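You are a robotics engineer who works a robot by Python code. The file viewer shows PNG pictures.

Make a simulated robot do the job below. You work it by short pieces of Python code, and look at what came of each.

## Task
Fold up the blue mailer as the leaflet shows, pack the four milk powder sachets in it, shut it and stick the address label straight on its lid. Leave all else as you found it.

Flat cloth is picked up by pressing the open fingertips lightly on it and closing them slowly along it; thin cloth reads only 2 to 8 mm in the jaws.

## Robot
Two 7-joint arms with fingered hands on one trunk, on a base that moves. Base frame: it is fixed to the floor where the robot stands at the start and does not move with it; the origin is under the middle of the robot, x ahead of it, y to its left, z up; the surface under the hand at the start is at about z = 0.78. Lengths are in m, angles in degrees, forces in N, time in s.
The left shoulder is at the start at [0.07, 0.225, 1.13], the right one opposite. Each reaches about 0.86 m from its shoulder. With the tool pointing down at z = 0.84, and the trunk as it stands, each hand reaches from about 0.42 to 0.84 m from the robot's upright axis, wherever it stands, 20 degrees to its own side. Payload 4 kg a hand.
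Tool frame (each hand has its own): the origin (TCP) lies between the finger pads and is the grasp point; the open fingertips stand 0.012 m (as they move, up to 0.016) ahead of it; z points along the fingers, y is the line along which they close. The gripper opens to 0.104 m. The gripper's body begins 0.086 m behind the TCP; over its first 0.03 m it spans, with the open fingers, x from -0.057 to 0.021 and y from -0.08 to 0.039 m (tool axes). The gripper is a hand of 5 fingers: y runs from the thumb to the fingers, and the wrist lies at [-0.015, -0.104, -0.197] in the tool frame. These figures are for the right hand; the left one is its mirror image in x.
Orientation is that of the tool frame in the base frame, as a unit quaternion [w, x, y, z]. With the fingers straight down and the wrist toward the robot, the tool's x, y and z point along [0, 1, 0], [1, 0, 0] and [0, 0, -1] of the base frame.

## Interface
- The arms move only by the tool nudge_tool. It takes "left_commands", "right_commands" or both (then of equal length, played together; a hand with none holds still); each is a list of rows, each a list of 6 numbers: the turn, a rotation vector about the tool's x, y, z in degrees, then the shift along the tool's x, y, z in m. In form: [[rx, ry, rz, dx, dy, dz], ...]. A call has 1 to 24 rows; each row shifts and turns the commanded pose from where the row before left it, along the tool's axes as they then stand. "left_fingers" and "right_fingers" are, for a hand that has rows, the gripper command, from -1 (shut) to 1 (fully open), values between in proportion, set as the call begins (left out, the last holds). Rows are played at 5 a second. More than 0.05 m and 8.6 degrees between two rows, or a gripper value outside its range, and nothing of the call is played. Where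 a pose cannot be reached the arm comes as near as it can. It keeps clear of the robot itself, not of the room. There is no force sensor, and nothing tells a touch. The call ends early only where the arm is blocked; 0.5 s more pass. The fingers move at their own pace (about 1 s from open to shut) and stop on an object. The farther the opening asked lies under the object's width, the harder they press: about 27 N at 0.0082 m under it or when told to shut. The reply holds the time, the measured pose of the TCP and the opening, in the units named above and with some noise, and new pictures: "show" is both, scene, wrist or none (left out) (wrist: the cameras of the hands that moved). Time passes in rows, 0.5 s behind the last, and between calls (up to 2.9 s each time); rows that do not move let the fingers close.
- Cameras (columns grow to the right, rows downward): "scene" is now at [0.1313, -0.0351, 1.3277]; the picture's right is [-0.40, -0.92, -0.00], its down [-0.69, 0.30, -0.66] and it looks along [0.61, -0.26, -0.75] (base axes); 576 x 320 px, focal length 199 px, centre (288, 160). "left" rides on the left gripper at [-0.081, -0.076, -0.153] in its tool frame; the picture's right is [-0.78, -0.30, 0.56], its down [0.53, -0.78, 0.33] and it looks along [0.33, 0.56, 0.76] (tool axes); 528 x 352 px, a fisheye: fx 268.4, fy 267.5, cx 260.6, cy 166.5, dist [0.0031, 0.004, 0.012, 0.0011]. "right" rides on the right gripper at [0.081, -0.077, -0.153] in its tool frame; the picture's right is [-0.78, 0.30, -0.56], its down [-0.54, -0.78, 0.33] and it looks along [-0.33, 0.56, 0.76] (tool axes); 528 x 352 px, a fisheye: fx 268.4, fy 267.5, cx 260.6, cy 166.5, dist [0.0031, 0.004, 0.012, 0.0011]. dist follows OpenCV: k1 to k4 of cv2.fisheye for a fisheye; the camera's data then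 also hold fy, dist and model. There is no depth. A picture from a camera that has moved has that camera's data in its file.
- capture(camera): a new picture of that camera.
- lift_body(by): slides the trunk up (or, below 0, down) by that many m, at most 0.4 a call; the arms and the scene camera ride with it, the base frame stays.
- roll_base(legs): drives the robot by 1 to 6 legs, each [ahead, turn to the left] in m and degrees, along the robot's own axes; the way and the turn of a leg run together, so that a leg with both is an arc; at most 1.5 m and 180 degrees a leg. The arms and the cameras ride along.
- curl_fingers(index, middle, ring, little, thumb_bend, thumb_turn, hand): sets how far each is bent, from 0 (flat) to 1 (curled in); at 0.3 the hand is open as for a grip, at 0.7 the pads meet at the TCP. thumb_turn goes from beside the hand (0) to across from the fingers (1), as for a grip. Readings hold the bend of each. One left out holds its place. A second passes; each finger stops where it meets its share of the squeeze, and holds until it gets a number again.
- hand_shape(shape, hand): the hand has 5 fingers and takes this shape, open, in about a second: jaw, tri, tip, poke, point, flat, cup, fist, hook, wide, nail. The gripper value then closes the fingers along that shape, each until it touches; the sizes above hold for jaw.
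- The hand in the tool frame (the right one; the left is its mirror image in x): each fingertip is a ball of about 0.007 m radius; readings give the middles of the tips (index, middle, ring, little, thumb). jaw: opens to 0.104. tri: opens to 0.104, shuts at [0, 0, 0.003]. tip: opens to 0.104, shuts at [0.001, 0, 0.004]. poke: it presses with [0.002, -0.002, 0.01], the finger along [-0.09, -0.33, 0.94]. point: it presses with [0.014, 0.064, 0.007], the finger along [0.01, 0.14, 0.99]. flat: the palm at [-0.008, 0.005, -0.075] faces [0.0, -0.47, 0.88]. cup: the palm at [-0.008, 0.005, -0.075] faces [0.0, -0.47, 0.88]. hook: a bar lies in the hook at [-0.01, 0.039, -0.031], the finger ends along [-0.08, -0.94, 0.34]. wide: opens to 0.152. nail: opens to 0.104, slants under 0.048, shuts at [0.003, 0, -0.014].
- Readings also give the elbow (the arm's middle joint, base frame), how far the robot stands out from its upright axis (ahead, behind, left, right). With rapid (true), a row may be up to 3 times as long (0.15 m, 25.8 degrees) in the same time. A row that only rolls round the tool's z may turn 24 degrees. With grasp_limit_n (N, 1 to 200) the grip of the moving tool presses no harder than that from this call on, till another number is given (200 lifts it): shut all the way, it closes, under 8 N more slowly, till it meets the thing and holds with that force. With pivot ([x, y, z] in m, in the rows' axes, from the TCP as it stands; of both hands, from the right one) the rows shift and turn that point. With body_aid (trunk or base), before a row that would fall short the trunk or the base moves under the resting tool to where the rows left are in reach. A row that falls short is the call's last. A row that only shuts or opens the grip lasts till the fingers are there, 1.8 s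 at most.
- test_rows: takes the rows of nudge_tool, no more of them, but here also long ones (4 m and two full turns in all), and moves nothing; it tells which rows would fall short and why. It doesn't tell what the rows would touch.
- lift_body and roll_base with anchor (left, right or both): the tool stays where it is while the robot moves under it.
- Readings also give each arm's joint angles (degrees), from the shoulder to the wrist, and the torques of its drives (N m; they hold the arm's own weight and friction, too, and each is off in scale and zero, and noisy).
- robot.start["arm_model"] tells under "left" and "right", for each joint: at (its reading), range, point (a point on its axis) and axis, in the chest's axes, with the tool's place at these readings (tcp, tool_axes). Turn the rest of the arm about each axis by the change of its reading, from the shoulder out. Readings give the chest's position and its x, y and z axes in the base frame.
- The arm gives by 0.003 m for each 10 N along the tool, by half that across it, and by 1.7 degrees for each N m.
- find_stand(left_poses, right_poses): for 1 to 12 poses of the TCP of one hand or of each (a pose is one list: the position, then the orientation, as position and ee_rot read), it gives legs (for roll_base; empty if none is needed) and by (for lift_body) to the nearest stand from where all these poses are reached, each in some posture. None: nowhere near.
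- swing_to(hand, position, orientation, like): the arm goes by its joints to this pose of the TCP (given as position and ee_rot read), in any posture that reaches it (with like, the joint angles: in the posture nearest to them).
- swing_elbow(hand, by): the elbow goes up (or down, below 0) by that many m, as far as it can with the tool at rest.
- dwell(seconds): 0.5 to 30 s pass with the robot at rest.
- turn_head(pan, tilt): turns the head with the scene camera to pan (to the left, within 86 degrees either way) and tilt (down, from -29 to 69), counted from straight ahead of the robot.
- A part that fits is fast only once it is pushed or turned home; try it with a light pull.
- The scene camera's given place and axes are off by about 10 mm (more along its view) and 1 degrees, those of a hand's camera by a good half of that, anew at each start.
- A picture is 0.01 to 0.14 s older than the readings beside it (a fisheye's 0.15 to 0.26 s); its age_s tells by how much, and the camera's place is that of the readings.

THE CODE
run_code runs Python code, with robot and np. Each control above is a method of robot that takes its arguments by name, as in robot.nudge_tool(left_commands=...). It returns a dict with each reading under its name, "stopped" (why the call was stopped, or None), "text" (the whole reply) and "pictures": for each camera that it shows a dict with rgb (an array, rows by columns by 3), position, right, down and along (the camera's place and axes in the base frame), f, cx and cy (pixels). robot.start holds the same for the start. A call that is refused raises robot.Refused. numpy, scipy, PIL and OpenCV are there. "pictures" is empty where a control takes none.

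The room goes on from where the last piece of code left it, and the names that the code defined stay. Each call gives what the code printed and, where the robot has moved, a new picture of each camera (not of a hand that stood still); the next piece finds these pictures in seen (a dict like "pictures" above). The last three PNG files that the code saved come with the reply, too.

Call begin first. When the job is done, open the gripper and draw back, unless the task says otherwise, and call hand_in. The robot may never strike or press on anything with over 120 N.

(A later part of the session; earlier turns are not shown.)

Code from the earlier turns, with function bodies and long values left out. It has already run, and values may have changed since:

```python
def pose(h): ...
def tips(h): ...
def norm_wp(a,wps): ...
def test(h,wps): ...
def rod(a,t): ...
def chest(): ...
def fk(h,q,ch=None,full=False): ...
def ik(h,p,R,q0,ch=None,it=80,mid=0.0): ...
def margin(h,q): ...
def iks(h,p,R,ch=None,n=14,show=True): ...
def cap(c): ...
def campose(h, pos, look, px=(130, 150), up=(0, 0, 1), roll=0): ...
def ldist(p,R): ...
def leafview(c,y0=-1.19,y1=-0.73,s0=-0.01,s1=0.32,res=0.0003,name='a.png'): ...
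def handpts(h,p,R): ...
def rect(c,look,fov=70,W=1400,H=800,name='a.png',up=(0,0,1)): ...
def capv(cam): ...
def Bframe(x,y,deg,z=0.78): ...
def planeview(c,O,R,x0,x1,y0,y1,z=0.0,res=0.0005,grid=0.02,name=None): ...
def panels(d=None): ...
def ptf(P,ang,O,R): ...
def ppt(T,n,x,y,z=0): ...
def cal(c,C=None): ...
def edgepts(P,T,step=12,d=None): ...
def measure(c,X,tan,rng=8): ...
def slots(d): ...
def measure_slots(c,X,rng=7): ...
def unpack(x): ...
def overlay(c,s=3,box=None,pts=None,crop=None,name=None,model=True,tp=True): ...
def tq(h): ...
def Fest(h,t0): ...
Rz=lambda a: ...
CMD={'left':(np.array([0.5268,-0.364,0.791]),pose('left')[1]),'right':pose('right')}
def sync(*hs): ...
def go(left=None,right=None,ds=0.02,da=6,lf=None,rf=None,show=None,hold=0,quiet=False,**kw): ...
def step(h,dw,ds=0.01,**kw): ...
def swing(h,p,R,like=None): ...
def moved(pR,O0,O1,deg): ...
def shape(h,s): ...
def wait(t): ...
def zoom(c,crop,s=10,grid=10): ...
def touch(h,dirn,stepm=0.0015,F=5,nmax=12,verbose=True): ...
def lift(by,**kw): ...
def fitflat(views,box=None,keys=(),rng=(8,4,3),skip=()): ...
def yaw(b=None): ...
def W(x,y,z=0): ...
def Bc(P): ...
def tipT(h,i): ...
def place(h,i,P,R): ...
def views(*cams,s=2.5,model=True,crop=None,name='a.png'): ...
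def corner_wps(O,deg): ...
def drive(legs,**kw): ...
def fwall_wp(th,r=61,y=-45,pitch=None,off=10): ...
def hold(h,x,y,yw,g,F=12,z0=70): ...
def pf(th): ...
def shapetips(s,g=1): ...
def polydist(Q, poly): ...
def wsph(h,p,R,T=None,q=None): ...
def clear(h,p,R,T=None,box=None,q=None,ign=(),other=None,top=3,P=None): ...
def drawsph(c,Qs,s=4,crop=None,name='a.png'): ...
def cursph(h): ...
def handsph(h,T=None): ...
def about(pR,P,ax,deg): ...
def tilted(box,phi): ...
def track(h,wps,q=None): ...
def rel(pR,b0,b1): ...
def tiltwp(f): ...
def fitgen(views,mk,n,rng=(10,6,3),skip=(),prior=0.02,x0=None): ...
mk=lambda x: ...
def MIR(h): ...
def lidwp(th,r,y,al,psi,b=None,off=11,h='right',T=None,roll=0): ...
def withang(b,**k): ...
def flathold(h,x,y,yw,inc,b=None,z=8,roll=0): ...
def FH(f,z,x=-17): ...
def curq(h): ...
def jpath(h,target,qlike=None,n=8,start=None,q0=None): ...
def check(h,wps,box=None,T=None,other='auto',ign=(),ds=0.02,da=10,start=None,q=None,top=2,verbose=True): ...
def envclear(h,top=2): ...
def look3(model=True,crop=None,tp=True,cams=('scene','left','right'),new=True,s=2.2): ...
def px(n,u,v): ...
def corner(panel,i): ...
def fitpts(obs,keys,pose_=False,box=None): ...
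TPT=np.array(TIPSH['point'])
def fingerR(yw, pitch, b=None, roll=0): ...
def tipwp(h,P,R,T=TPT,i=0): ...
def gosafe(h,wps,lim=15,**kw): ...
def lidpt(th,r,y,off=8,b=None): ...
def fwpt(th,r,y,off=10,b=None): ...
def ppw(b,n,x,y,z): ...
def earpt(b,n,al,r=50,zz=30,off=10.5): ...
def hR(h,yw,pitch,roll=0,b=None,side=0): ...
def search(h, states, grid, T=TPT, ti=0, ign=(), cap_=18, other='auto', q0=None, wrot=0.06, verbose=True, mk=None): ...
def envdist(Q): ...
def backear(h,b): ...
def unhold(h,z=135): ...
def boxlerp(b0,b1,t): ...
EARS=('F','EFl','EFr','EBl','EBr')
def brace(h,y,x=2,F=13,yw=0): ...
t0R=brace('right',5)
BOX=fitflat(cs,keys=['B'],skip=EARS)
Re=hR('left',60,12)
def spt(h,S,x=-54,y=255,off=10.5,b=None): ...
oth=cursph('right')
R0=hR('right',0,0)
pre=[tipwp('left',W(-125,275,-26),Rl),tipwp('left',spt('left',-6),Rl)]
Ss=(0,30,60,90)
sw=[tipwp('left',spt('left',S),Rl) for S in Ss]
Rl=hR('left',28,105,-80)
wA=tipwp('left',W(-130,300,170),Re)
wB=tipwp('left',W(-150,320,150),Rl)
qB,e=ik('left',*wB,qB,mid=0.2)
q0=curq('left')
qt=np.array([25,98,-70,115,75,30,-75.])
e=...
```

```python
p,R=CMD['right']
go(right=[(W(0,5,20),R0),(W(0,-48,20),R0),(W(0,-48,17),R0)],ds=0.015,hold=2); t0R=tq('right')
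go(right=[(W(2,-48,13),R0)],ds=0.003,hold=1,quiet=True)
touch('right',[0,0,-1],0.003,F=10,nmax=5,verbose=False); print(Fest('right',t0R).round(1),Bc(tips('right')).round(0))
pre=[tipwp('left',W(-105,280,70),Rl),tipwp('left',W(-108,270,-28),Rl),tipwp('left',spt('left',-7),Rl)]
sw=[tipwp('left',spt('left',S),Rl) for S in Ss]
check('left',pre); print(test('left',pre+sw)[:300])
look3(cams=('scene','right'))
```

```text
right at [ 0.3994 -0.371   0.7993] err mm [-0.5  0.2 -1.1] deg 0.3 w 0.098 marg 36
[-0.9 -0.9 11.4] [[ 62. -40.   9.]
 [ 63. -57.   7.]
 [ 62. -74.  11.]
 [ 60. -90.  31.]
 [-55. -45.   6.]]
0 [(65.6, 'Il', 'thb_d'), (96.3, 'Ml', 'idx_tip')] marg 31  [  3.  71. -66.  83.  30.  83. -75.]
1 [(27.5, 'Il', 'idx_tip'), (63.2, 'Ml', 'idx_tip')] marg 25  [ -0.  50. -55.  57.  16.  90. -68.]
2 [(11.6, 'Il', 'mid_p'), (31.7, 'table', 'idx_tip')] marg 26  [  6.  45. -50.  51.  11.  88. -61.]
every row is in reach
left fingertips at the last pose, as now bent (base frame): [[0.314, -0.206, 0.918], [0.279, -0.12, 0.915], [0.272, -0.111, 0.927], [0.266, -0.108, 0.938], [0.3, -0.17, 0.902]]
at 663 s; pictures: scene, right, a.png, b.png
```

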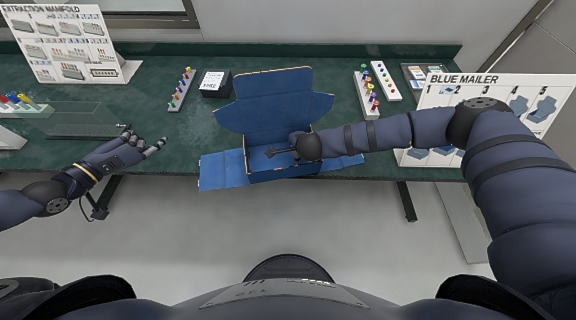

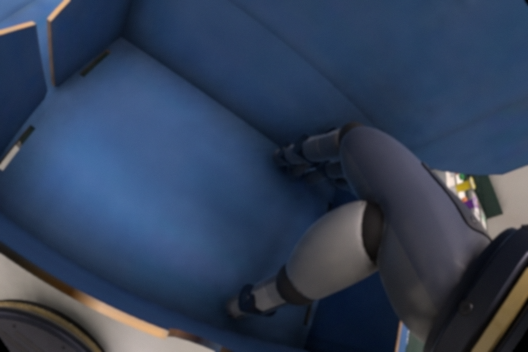

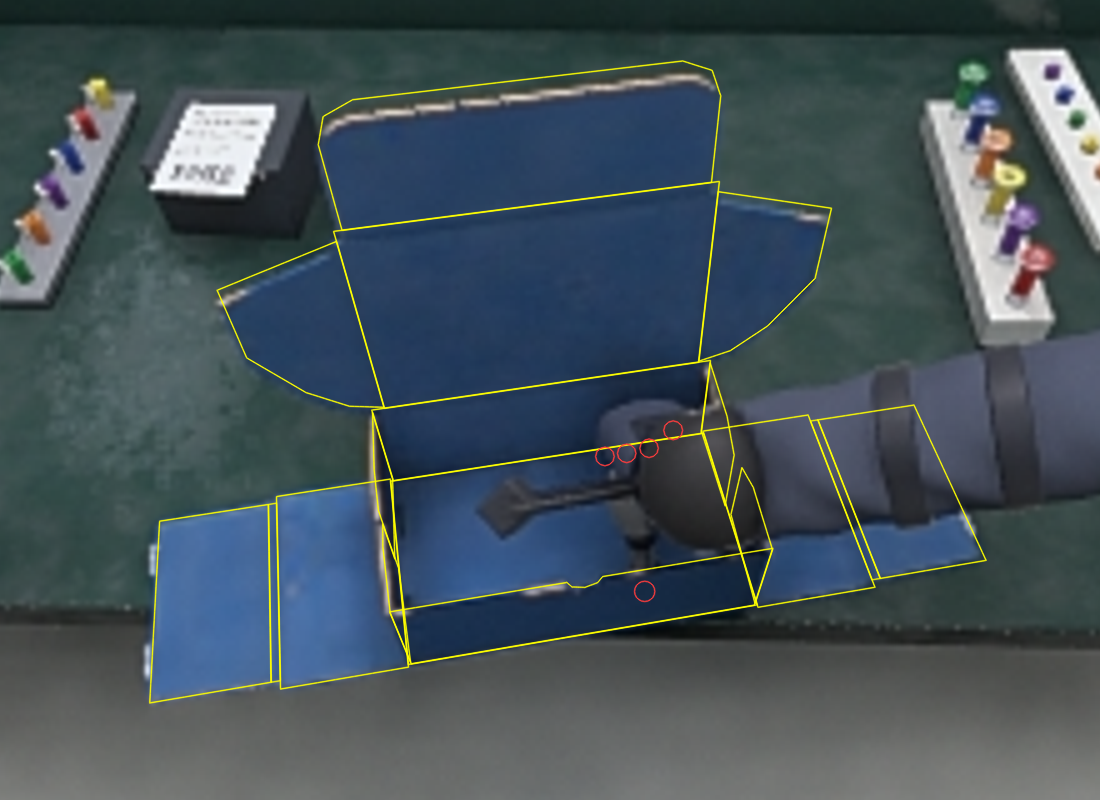

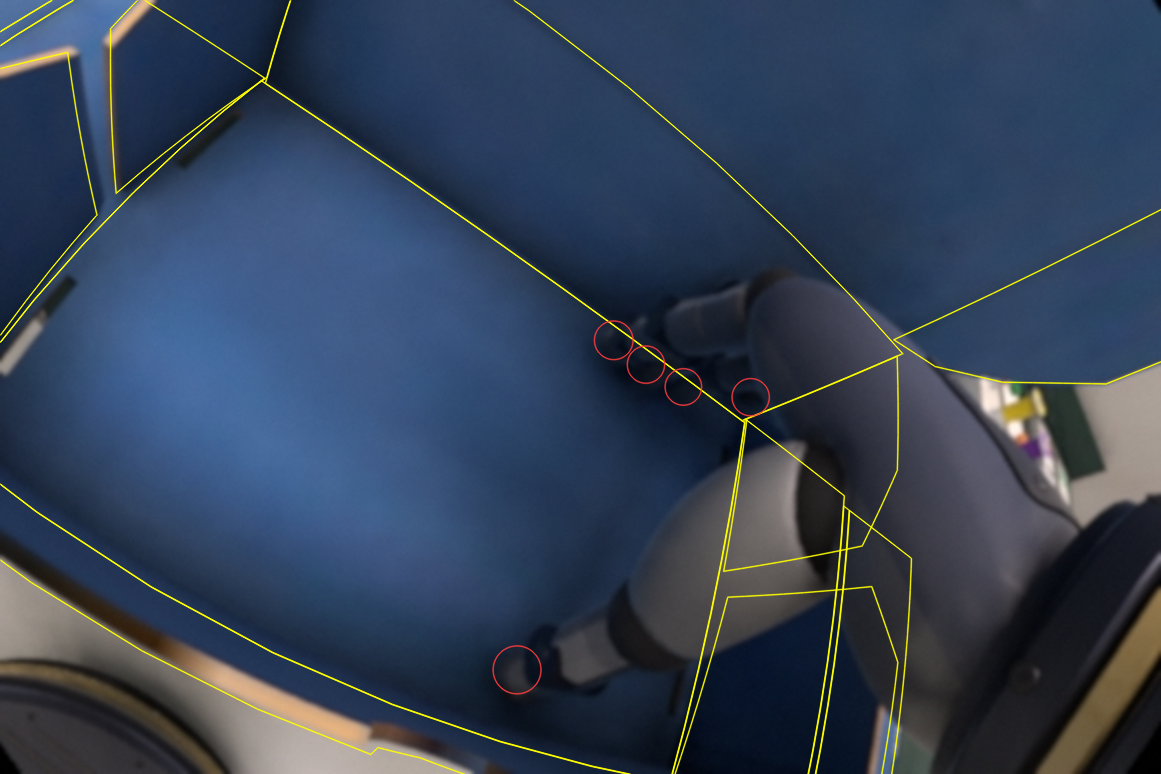

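```python
BOX['ang']['B']=92; BOX['ang']['F']=89
def lp(B,y=125,r=200): return ppw(withang(BOX,B=B),'L',76.5+r,y,7.5)
Rp=hR('left',25,85,-75)
wl=[tipwp('left',W(20,160,200),Rp),tipwp('left',lp(97,y=90),Rp)]+[tipwp('left',lp(B,y=90),Rp) for B in (88,80,75)]
check('left',wl[:2],top=3); check('left',wl[2:],box=[withang(BOX,B=B) for B in (88,80,75)],ign=[('idx_tip','L')],top=2,q=track('left',wl[:2])[-1][0]); t=test('left',wl); print(t[:200])
if 'every' in t:
    go(left=wl[:2],ds=0.025); go(left=wl[2:],ds=0.008,hold=2); go(left=[wl[1],wl[0]],ds=0.015)
    cs=look3(cams=('scene','right')); BOX2=fitflat(cs,keys=['B'],skip=EARS)
```

```text
0 [(39.4, 'Dl', 'idx_tip'), (62.5, 'L', 'idx_tip'), (71.4, 'T', 'idx_tip')] marg 28  [ 26.  77. -60. 112.  39.  33. -52.]
1 [(17.0, 'L', 'idx_tip'), (23.2, 'Dl', 'idx_tip'), (32.8, 'T', 'idx_tip')] marg 32  [ 29.  64. -57. 110.  36.  21. -52.]
0 [(7.6, 'Dl', 'thb_d'), (15.8, 'L', 'idx_d')] marg 40  [ 39.  63. -66. 104.  37.  23. -49.]
1 [(4.5, 'Dl', 'thb_d'), (15.9, 'L', 'idx_d')] marg 46  [ 44.  60. -69.  98.  33.  25. -43.]
2 [(2.4, 'Dl', 'thb_d'), (15.9, 'L', 'idx_d')] marg 50  [ 46.  58. -70.  94.  30.  26. -40.]
every row is in reach
left fingertips at the last pose, as now bent (base frame): [[0.494, -0.213, 0.978], [0.457, -0.128, 0.988], [0.454, -0.12, 1.002], [0.452, -0.116, 1.014], [0.474, -0.177, 0.968]
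left at [ 0.4331 -0.165   0.9794] err mm [0.1 0.1 0.7] deg 0.5 w 0.0002 marg 34
left at [ 0.5071 -0.1505  0.9761] err mm [-0.9  0.2 -0.1] deg 0.4 w 0.0002 marg 50
left at [ 0.3968 -0.099   0.9824] err mm [1.2 2.  1.3] deg 0.3 w 0.0002 marg 32
fit [ 0.3918 -0.3216  0.7834] yaw 10.8 {'F': 89.0, 'B': 90.0, 'L': 0.0, 'EFr': 89.0, 'EBr': 90.0, 'EBl': 87.0, 'EFl': 89.0} n [26, 0] med 0.17
at 672 s; pictures: scene, right, left, a.png, b.png
```

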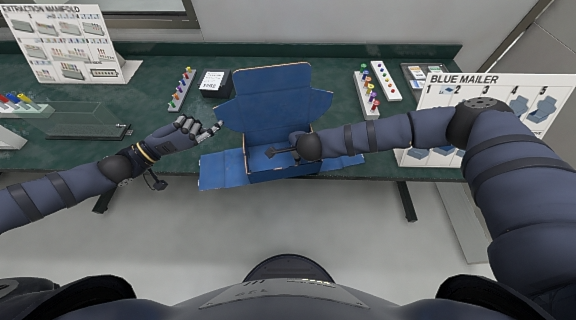

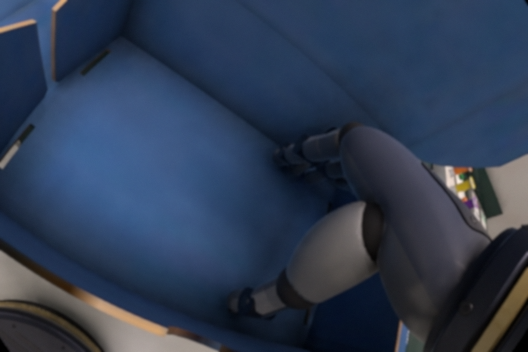

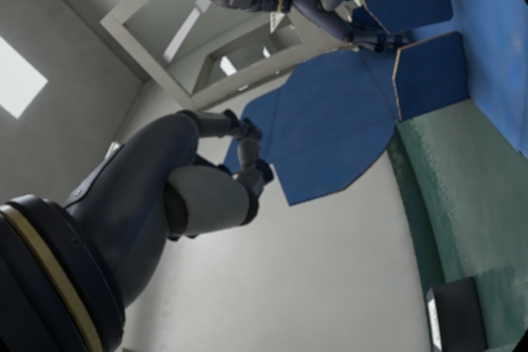

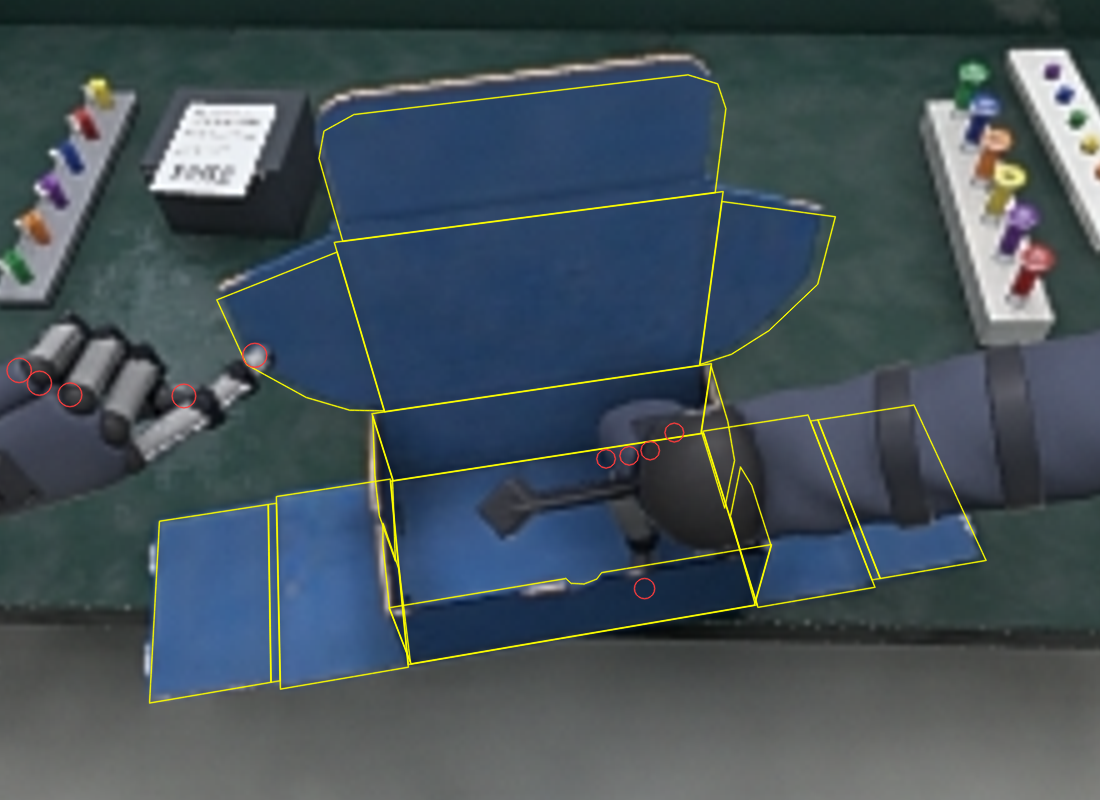

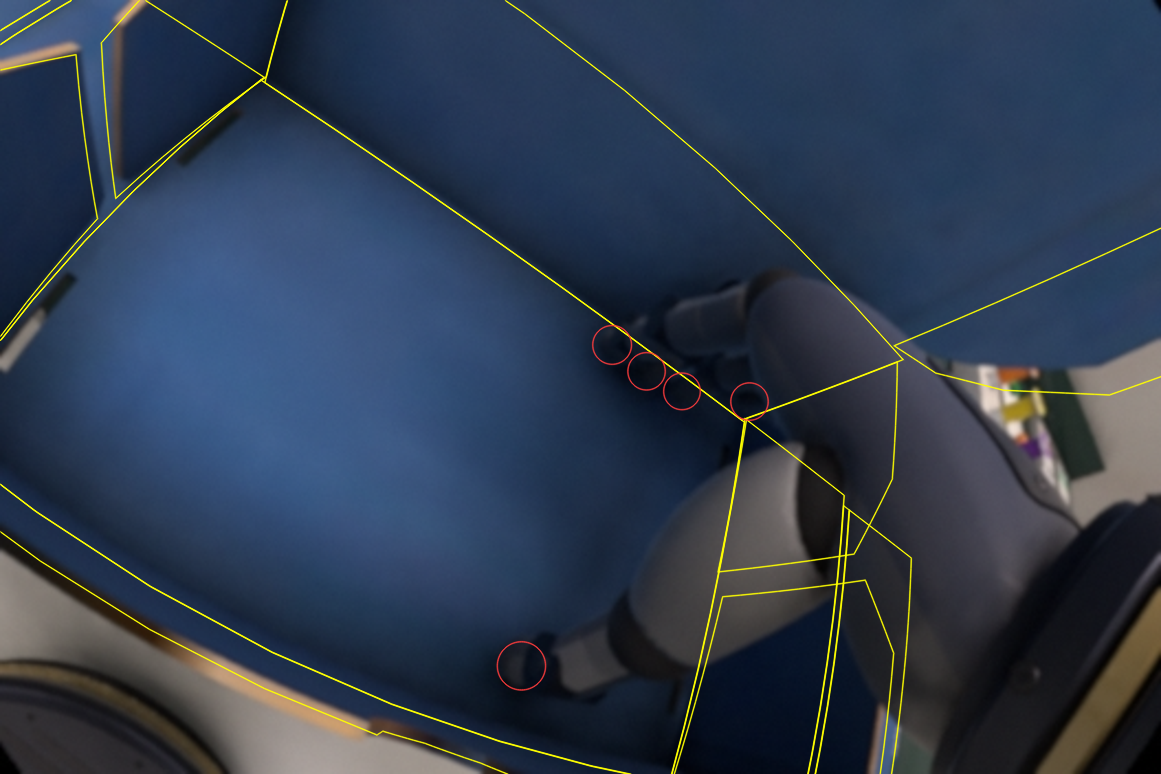

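```python
BOX['ang']['B']=88.8; BOX['ang']['F']=88
pre=[tipwp('left',W(-60,250,150),Rl),tipwp('left',W(-105,280,70),Rl),tipwp('left',W(-108,270,-28),Rl),tipwp('left',spt('left',-7),Rl)]
check('left',pre); t=test('left',pre+sw); print(t[:100])
if 'every' in t and gosafe('left',pre,ds=0.02,lim=20):
    tL=tq('left')
    for S in (3,15,30):
        go(left=[tipwp('left',spt('left',S),Rl)],ds=0.008,quiet=True); print(S,Fest('left',tL).round(1),Fest('right',t0R).round(1),(tipT('left',0)-TPT[0]*MIR('left')).round(4))
    BOX['ang']['Sl']=29
look3(cams=('scene','left'))
```

```text
0 [(64.2, 'Dl', 'idx_tip'), (87.8, 'L', 'idx_tip')] marg 33  [  7.  78. -60.  97.  34.  72. -71.]
1 [(65.7, 'Il', 'thb_d'), (96.3, 'Ml', 'idx_tip')] marg 33  [ -4.  69. -57.  83.  27.  82. -73.]
2 [(27.5, 'Il', 'idx_tip'), (63.2, 'Ml', 'idx_tip')] marg 25  [ -2.  50. -51.  57.  14.  90. -67.]
3 [(11.6, 'Il', 'mid_p'), (31.7, 'table', 'idx_tip')] marg 26  [  5.  45. -47.  51.   9.  88. -60.]
every row is in reach
left fingertips at the last pose, as now bent (base frame): [[0.311, -0.208, 0
left [ 0.3012 -0.0285  0.9353] err [-1.5 -0.1 -1.2] marg 42 [(113, 'table', 'cam'), (300, 'tank', 'wrist'), (369, 'strip', 'thb_p')]
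left [ 0.2533 -0.008   0.8579] err [ 0.5 -0.6  1.4] marg 31 [(105, 'table', 'thb_d'), (332, 'tank', 'cuff'), (401, 'strip', 'thb_p')]
left [ 0.2523 -0.0171  0.758 ] err [ 0.5  0.7 -0.5] marg 22 [(88, 'table', 'idx_tip'), (342, 'tank', 'cuff'), (409, 'strip', 'thb_p')]
left [ 0.3101 -0.0242  0.7591] err [ 2.   0.4 -0.5] marg 24 [(30, 'table', 'idx_tip'), (298, 'tank', 'cuff'), (357, 'strip', 'thb_p')]
3 [ 1.3 -0.8 -1. ] [-0.3 -0.8 11.8] [-0.0001  0.0003  0.0006]
15 [ 1.3 -0.1 -1.7] [-0.2 -0.7 10.4] [-0.0001  0.0003  0.0006]
30 [ 0.9  0.3 -2.2] [-0.8 -1.2 11.1] [ 0.     -0.0003  0.0003]
at 684 s; pictures: scene, left, a.png, b.png
```

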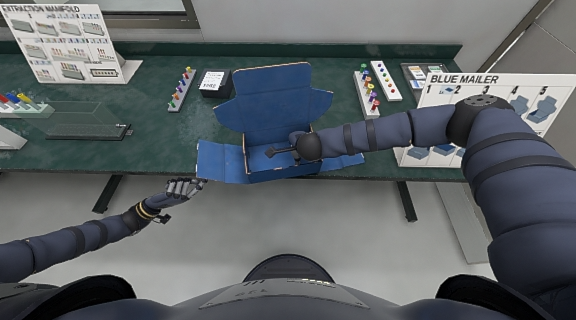

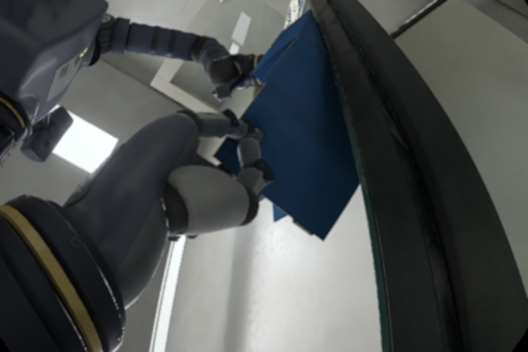

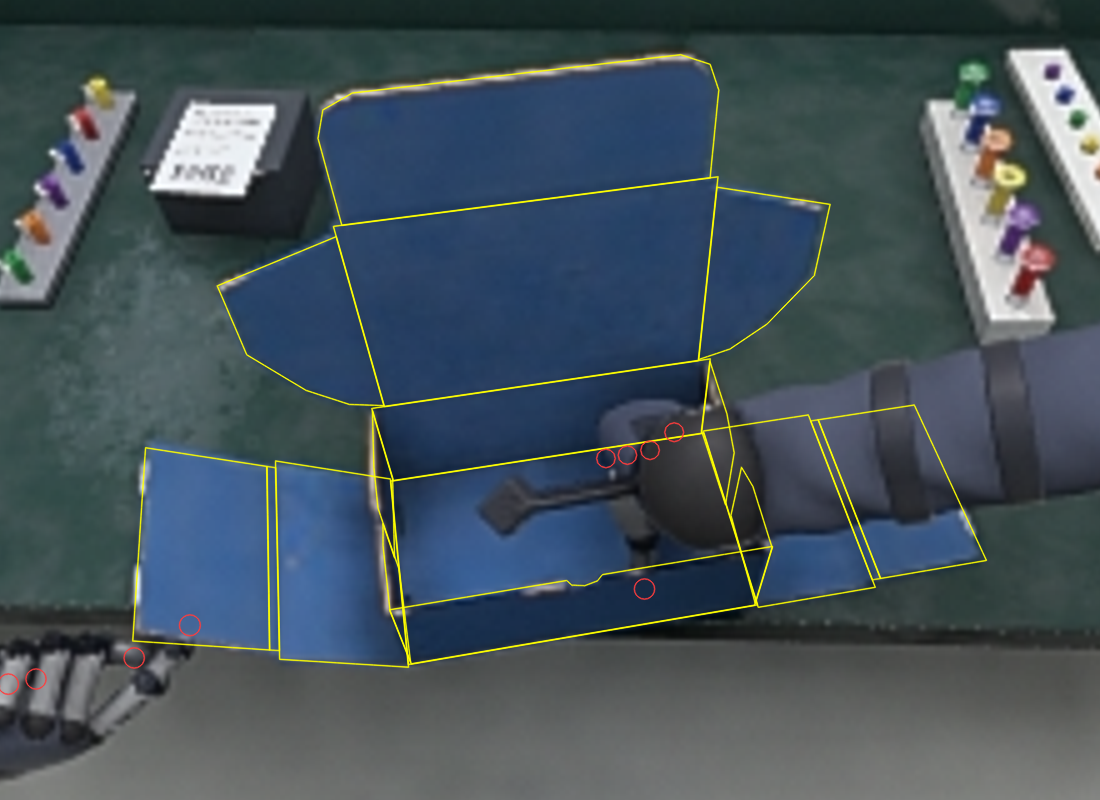

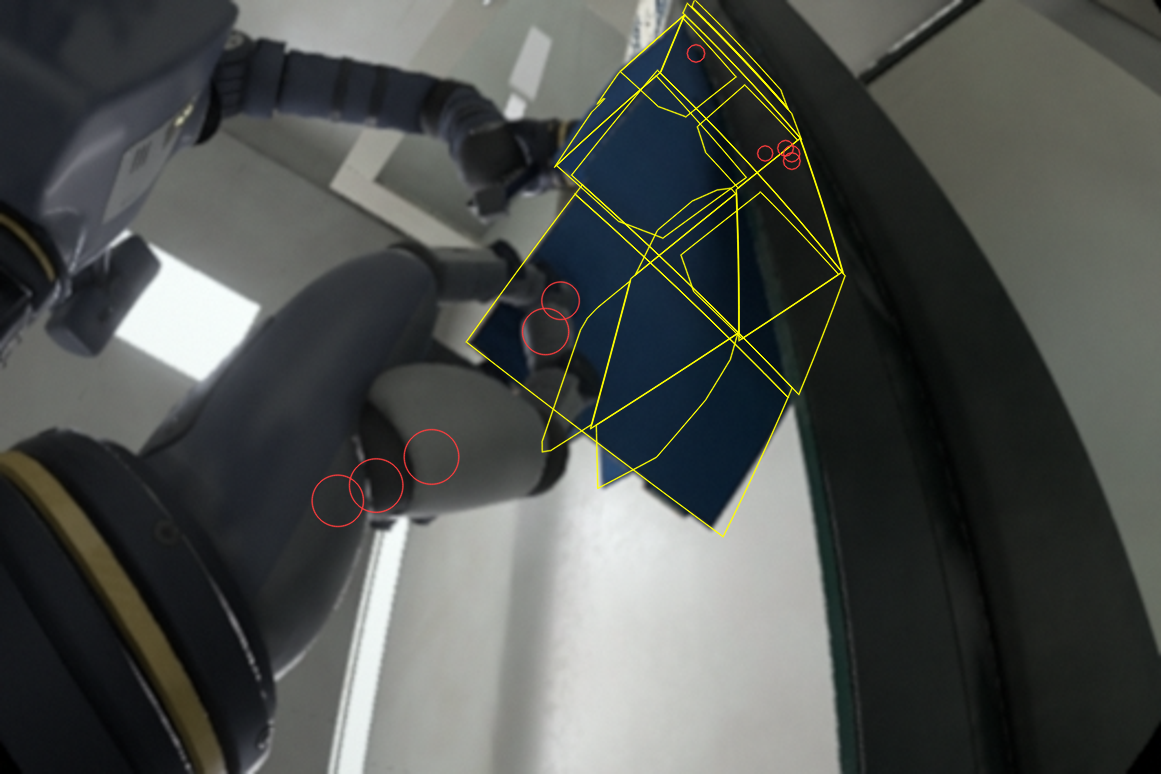

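```python
def ipt(h,S,th,r=55,x=-20,off=10.5,b=None):
    s=1 if h=='left' else -1; k=h[0]
    bb=withang(b or BOX,**{'S'+k:S,'M'+k:th/2,'I'+k:th/2}); return ppw(bb,'I'+k,x,s*(210+r),-off),bb
for yw in (90,70):
  for pt in (60,40,20,0):
    q,e=ik('left',W(0,115,70),hR('left',yw,pt),[20,60,-50,90,0,10,60],mid=0.2); q2,e2=ik('left',W(0,115,70),hR('left',yw,pt),[20,60,-50,90,90,-20,-30],mid=0.2)
    print(yw,pt,q.round(0),round(e,3),q2.round(0),round(e2,3))
oth=cursph('right')
states=[ipt('left',30,0,45,-54),ipt('left',55,0,48,-50),ipt('left',75,0,52,-40),ipt('left',90,0,55,-25),ipt('left',90,30,55,-15),ipt('left',90,60,55,-15),ipt('left',90,90,55,-15)]
grid=[(y,p,r,0) for y in (28,45,60,75) for p in (105,85,65,45) for r in (-80,-50,-20)]
wps,gs=search('left',states,grid,ign=[('idx_tip','Il')],cap_=8)
```

```text
90 60 [ 30.  46. -58.  74. -11.  63.  58.] 0.0 [ 12.  18.  -1.  74. 115. -84. -94.] 0.0
90 40 [ 43.  54. -71.  87. -24.  45.  73.] 0.0 [ 14.  30. -14.  87. 106. -71. -80.] 0.0
90 20 [ 63.  56. -89.  96. -49.  35. 104.] 0.0 [ 28.  44. -38.  96.  98. -59. -61.] 0.0
90 0 [  83.   48. -107.  100.  -74.   37.  138.] 0.0 [ 48.  46. -60. 100.  84. -62. -39.] 0.0
70 60 [ 12.  48. -43.  90.  -6.  40.  48.] 0.0 [ -1.  11.   7.  90. 109. -67. -93.] 0.0
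70 40 [ 33.  60. -66. 103. -12.  18.  64.] 0.0 [  2.  33. -13. 103.  99. -45. -69.] 0.0
70 20 [  86.   56. -123.  109.   -7.    1.   80.] 0.0 [ 29.  54. -49. 109.  81. -34. -30.] 0.0
70 0 [ 66.  52. -87. 108.  73. -42.  -4.] 0.0 [ 45.  48. -59. 108.  67. -56. -10.] 0.0
0 (45, 105, -80, 0) ([(8.9, 'Il', 'idx_d'), (24.9, 'table', 'thb_p')], 25, array([ 24.,  58., -71.,  63.,  14.,  90., -54.]))
1 (45, 105, -80, 0) ([(12.0, 'Il', 'idx_d'), (40.2, 'table', 'cam')], 36, array([ 24.,  63., -68.,  78.,  15.,  79., -53.]))
2 (45, 105, -80, 0) ([(12.8, 'Il', 'idx_d'), (22.9, 'table', 'cam')], 44, array([ 25.,  63., -65.,  85.,  14.,  71., -51.]))
3 (45, 85, -80, 0) ([(12.4, 'Il', 'idx_d'), (48.0, 'Ml', 'idx_tip')], 45, array([ 35.,  68., -68.,  99.,   7.,  47., -29.]))
4 (45, 85, -80, 0) ([(12.1, 'Il', 'idx_d'), (42.2, 'Ml', 'thb_tip')], 46, array([ 36.,  64., -68.,  98.,   4.,  43., -27.]))
5 (45, 65, -80, 0) ([(13.1, 'Il', 'idx_d'), (28.8, 'Ml', 'thb_d')], 41, array([ 46.,  63., -73., 103., -23.,  30.,  14.]))
6 (45, 45, -80, 0) ([(10.9, 'Ml', 'thb_d'), (11.2, 'Il', 'thb_d')], 44, array([ 54.,  56., -75., 100., -57.,  36.,  60.]))
at 684 s; pictures: none, as the robot has not moved
```

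```python
G=[(28,105,-80),(38,97,-70),(48,88,-60),(55,80,-50),(58,72,-45),(60,58,-40),(60,42,-35)]
wps=[tipwp('left',s[0],hR('left',*g)) for s,g in zip(states,G)]
c=check('left',wps,box=[s[1] for s in states],ign=[('idx_tip','Il')],top=3); t=test('left',wps); print(t[:100])
if 'every' in t and c>2:
    for i,(S,r_,x_) in enumerate([(43,46,-52),(55,48,-50),(65,50,-45),(75,52,-40),(83,54,-32),(89,55,-25)]):
        g=[np.interp(S,[30,55,75,90],[G[k][j] for k in range(4)]) for j in range(3)]
        go(left=[tipwp('left',ipt('left',S,0,r_,x_)[0],hR('left',*g))],ds=0.01,quiet=True); f=Fest('left',tL); print(S,f.round(1),Fest('right',t0R).round(1))
        BOX['ang']['Sl']=S
        if np.linalg.norm(f)>7: break
look3(cams=('scene','left','right'))
```

```text
0 [(6.6, 'Il', 'idx_d'), (38.2, 'Ml', 'idx_tip'), (44.2, 'Sl', 'idx_tip')] marg 37  [ 13.  64. -68.  78.  29.  78. -71.]
1 [(9.4, 'Il', 'idx_d'), (41.1, 'Ml', 'idx_tip'), (47.0, 'Sl', 'idx_tip')] marg 42  [ 20.  66. -68.  84.  23.  73. -49.]
2 [(12.5, 'Il', 'idx_d'), (44.9, 'Ml', 'idx_tip'), (50.8, 'Sl', 'idx_tip')] marg 47  [ 28.  63. -69.  85.  17.  68. -27.]
3 [(14.7, 'Il', 'idx_d'), (47.8, 'Ml', 'idx_tip'), (53.7, 'Sl', 'idx_tip')] marg 52  [ 34.  59. -71.  84.  13.  63.  -9.]
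4 [(16.0, 'Il', 'idx_d'), (31.0, 'Ml', 'thb_d'), (32.6, 'Sl', 'thb_d')] marg 58  [ 38.  57. -72.  86.  10.  56.   3.]
5 [(11.3, 'Ml', 'thb_d'), (11.9, 'Il', 'thb_d'), (12.6, 'Sl', 'thb_d')] marg 53  [ 43.  58. -77.  91.   3.  42.  18.]
6 [(-3.3, 'Ml', 'thb_d'), (-3.3, 'Sl', 'thb_d'), (1.3, 'Il', 'thb_tip')] marg 47  [ 53.  59. -87.  97.  -8.  27.  40.]
every row is in reach
left fingertips at the last pose, as now bent (base frame): [[0.365, -0.267, 0
at 687 s; pictures: scene, a.png, b.png, c.png
```

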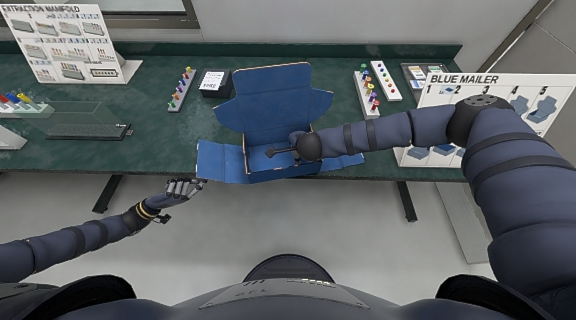

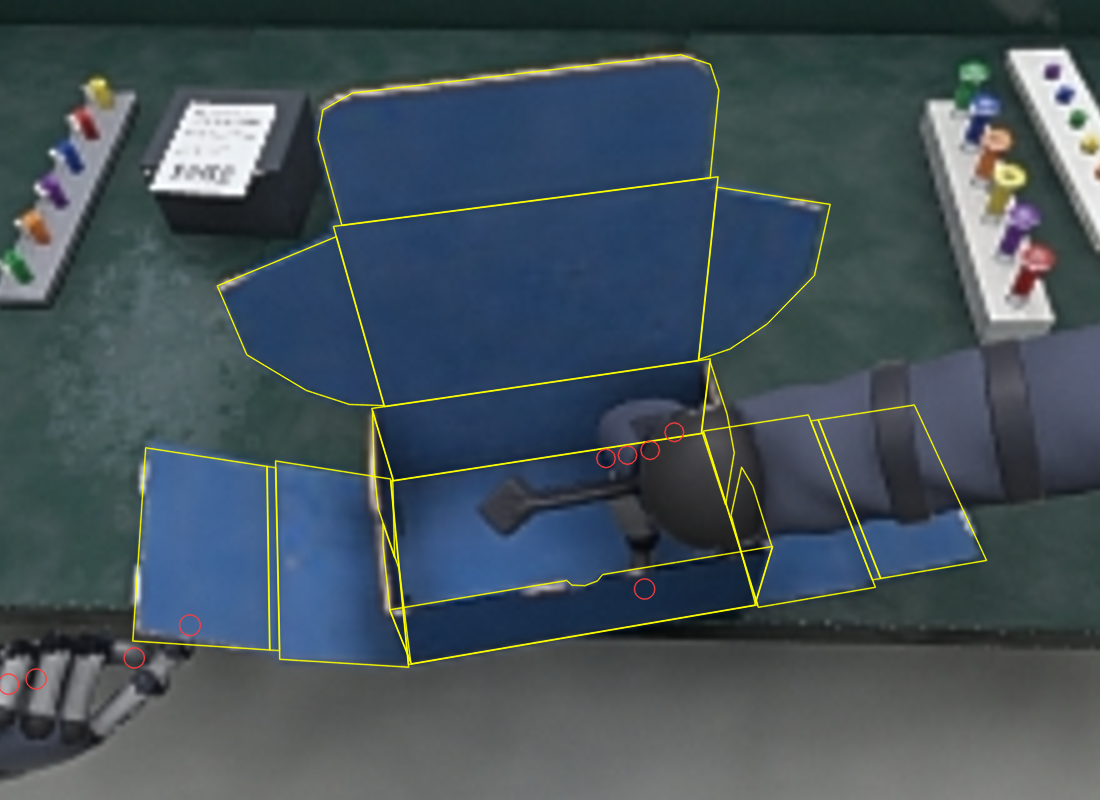

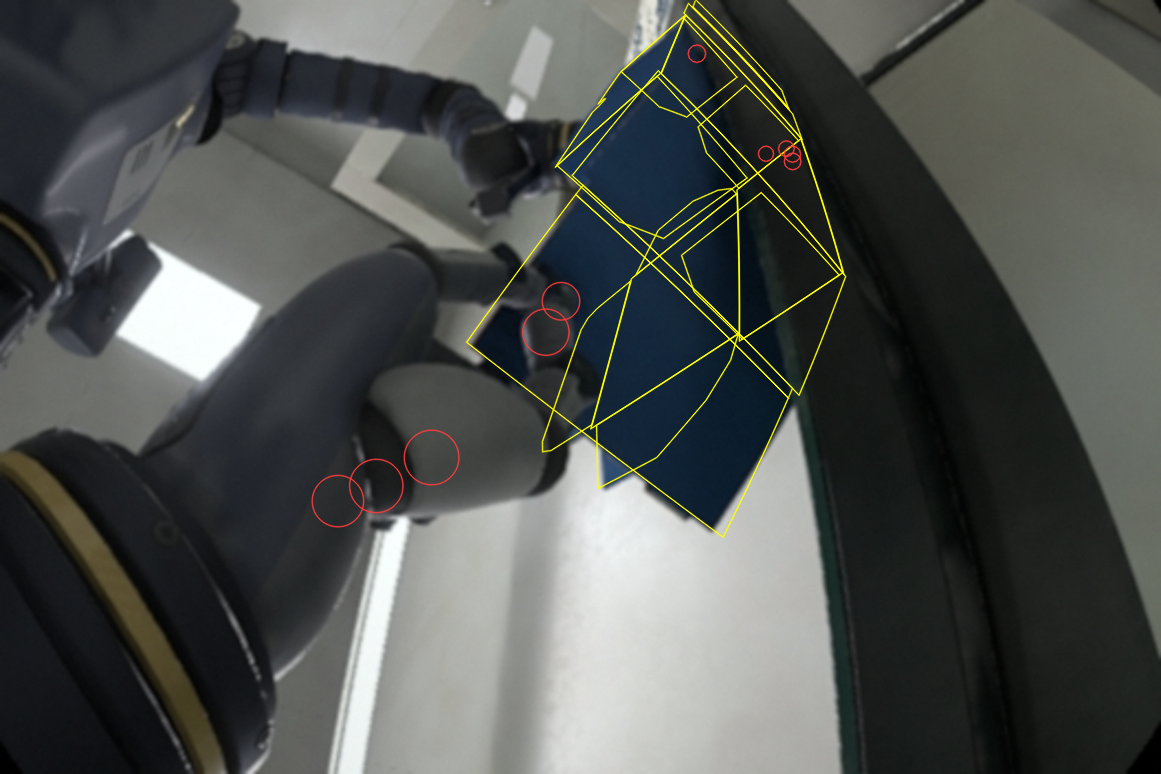

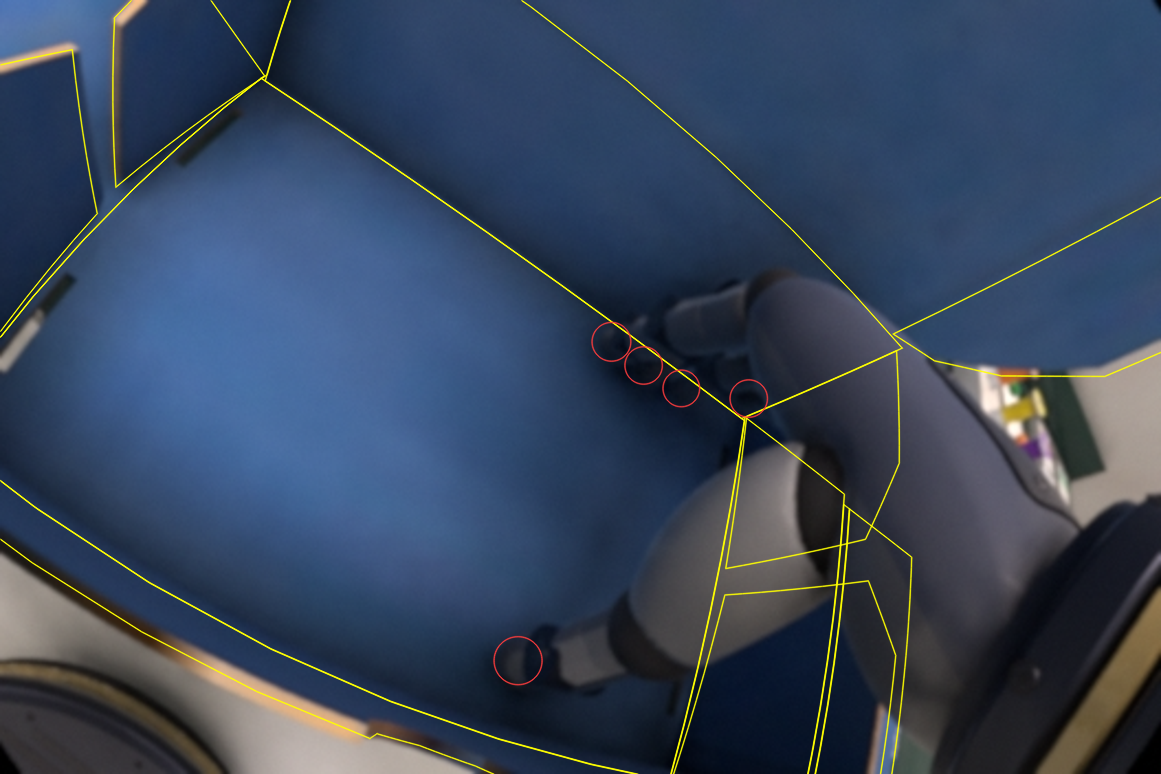

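```python
for i,(S,r_,x_) in enumerate([(43,46,-52),(55,48,-50),(65,50,-45),(75,52,-40),(83,54,-32),(89,55,-25)]):
    g=[np.interp(S,[30,55,75,90],[G[k][j] for k in range(4)]) for j in range(3)]
    go(left=[tipwp('left',ipt('left',S,0,r_,x_)[0],hR('left',*g))],ds=0.01,quiet=True); f=Fest('left',tL); print(S,f.round(1),Fest('right',t0R).round(1))
    BOX['ang']['Sl']=S
    if np.linalg.norm(f)>7: break
look3(cams=('scene','left','right'))
```

```text
43 [-0.1  0.3 -2.1] [ 0.3 -0.7 10.3]
55 [-1.3  2.5 -2.4] [ 0.4 -0.3 10.5]
65 [-3.7  3.  -2.7] [-0.1 -0.9 11.5]
75 [-4.3  4.3 -3.3] [-0.2 -1.5 11.7]
83 [-4.8  5.3 -2.7] [-0.  -0.8 10.9]
at 694 s; pictures: scene, left, a.png, b.png, c.png
```

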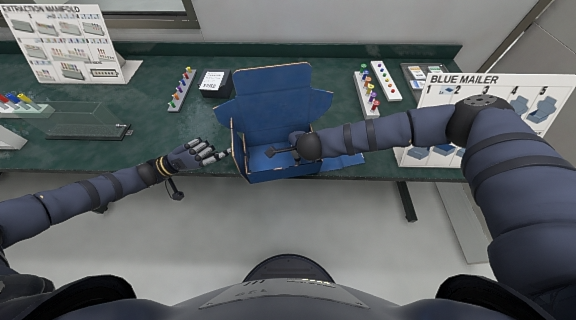

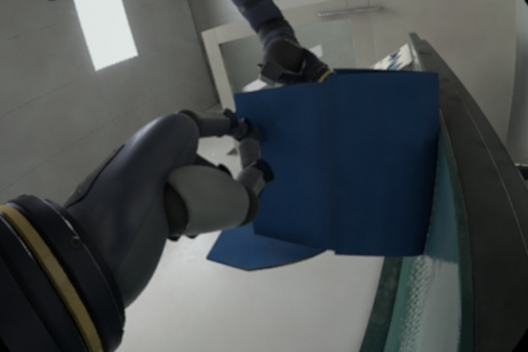

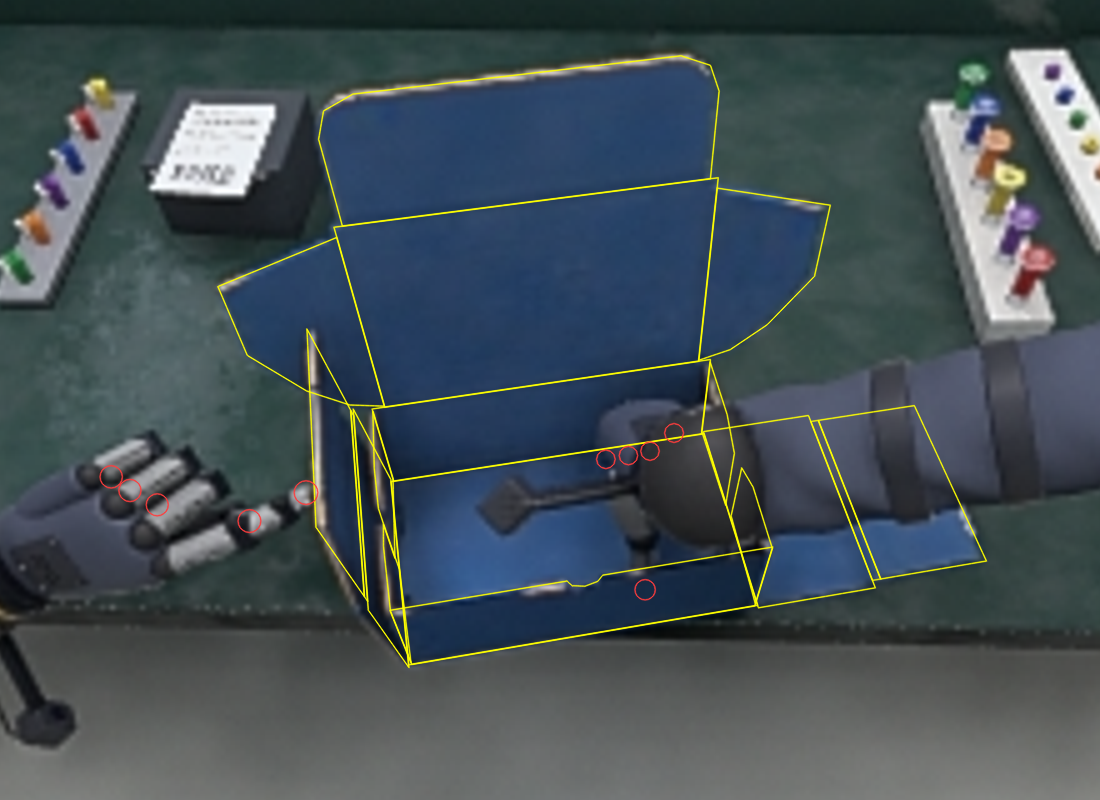

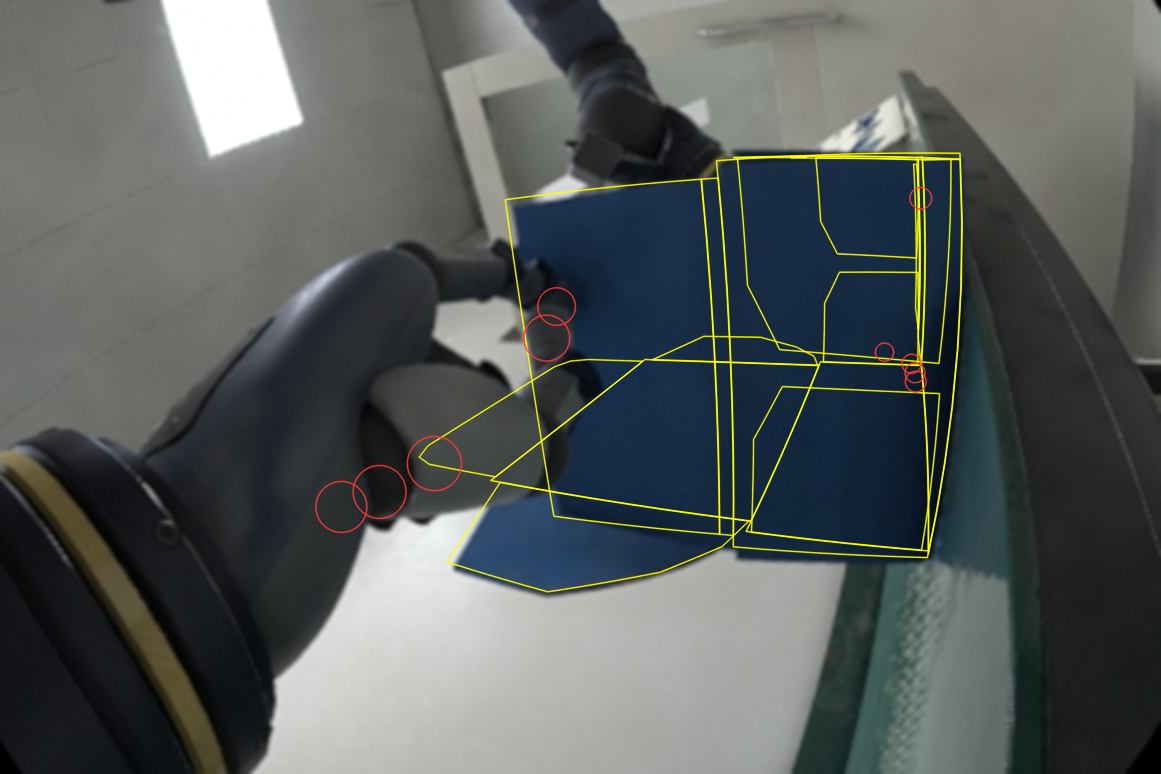

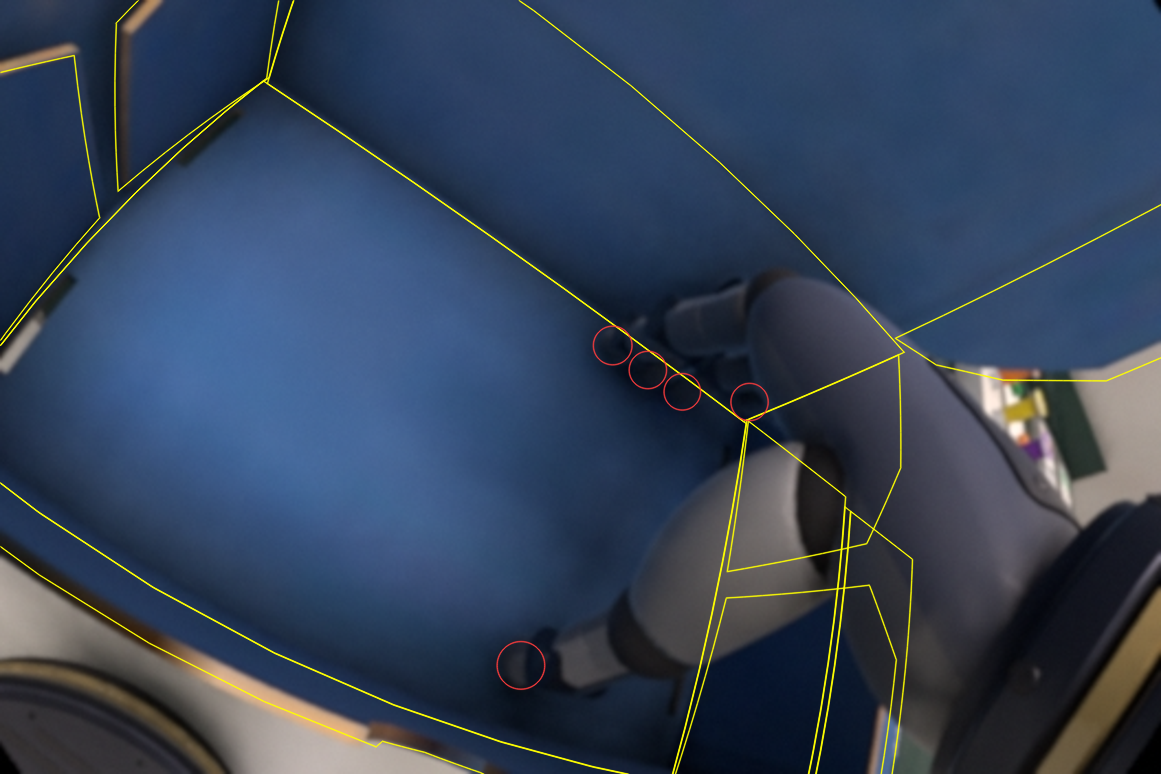

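```python
tL=tq('left')
GT={0:(55,80,-50),30:(58,72,-45),60:(60,55,-45),85:(58,35,-50)}
def gth(th): return hR('left',*[np.interp(th,list(GT),[v[j] for v in GT.values()]) for j in range(3)])
for th in (0,10,22,35):
    go(left=[tipwp('left',ipt('left',90,th,57,-20+th*0.3)[0],gth(th))],ds=0.007,quiet=True); f=Fest('left',tL); print(th,f.round(1),Fest('right',t0R).round(1),((pose('left')[0]-CMD['left'][0])*1000).round(1),(tipT('left',0)-TPT[0]*MIR('left')).round(4))
    BOX['ang'].update(Sl=90,Ml=th/2,Il=th/2)
    if np.linalg.norm(f)>9: break
look3(cams=('scene','left','right'))
```

```text
0 [-1.2  1.1  0. ] [ 0.5 -1.  11.2] [0.5 0.6 0.3] [ 0.0011 -0.0005 -0.0012]
10 [-1.5  2.4 -0. ] [-0.3 -1.  10.7] [-0.9  1.8  1.7] [ 0.0008 -0.0002  0.0003]
22 [-3.1  4.9 -0. ] [ 0.1 -0.8 11.1] [-1.4  2.3  0.3] [ 0.0008 -0.0002  0.0003]
35 [-3.5  5.4  0.7] [ 0.3 -1.2 11.1] [-0.2  1.3 -0.4] [-0.0002  0.0012 -0.0006]
at 700 s; pictures: scene, right, left, a.png, b.png, c.png
```

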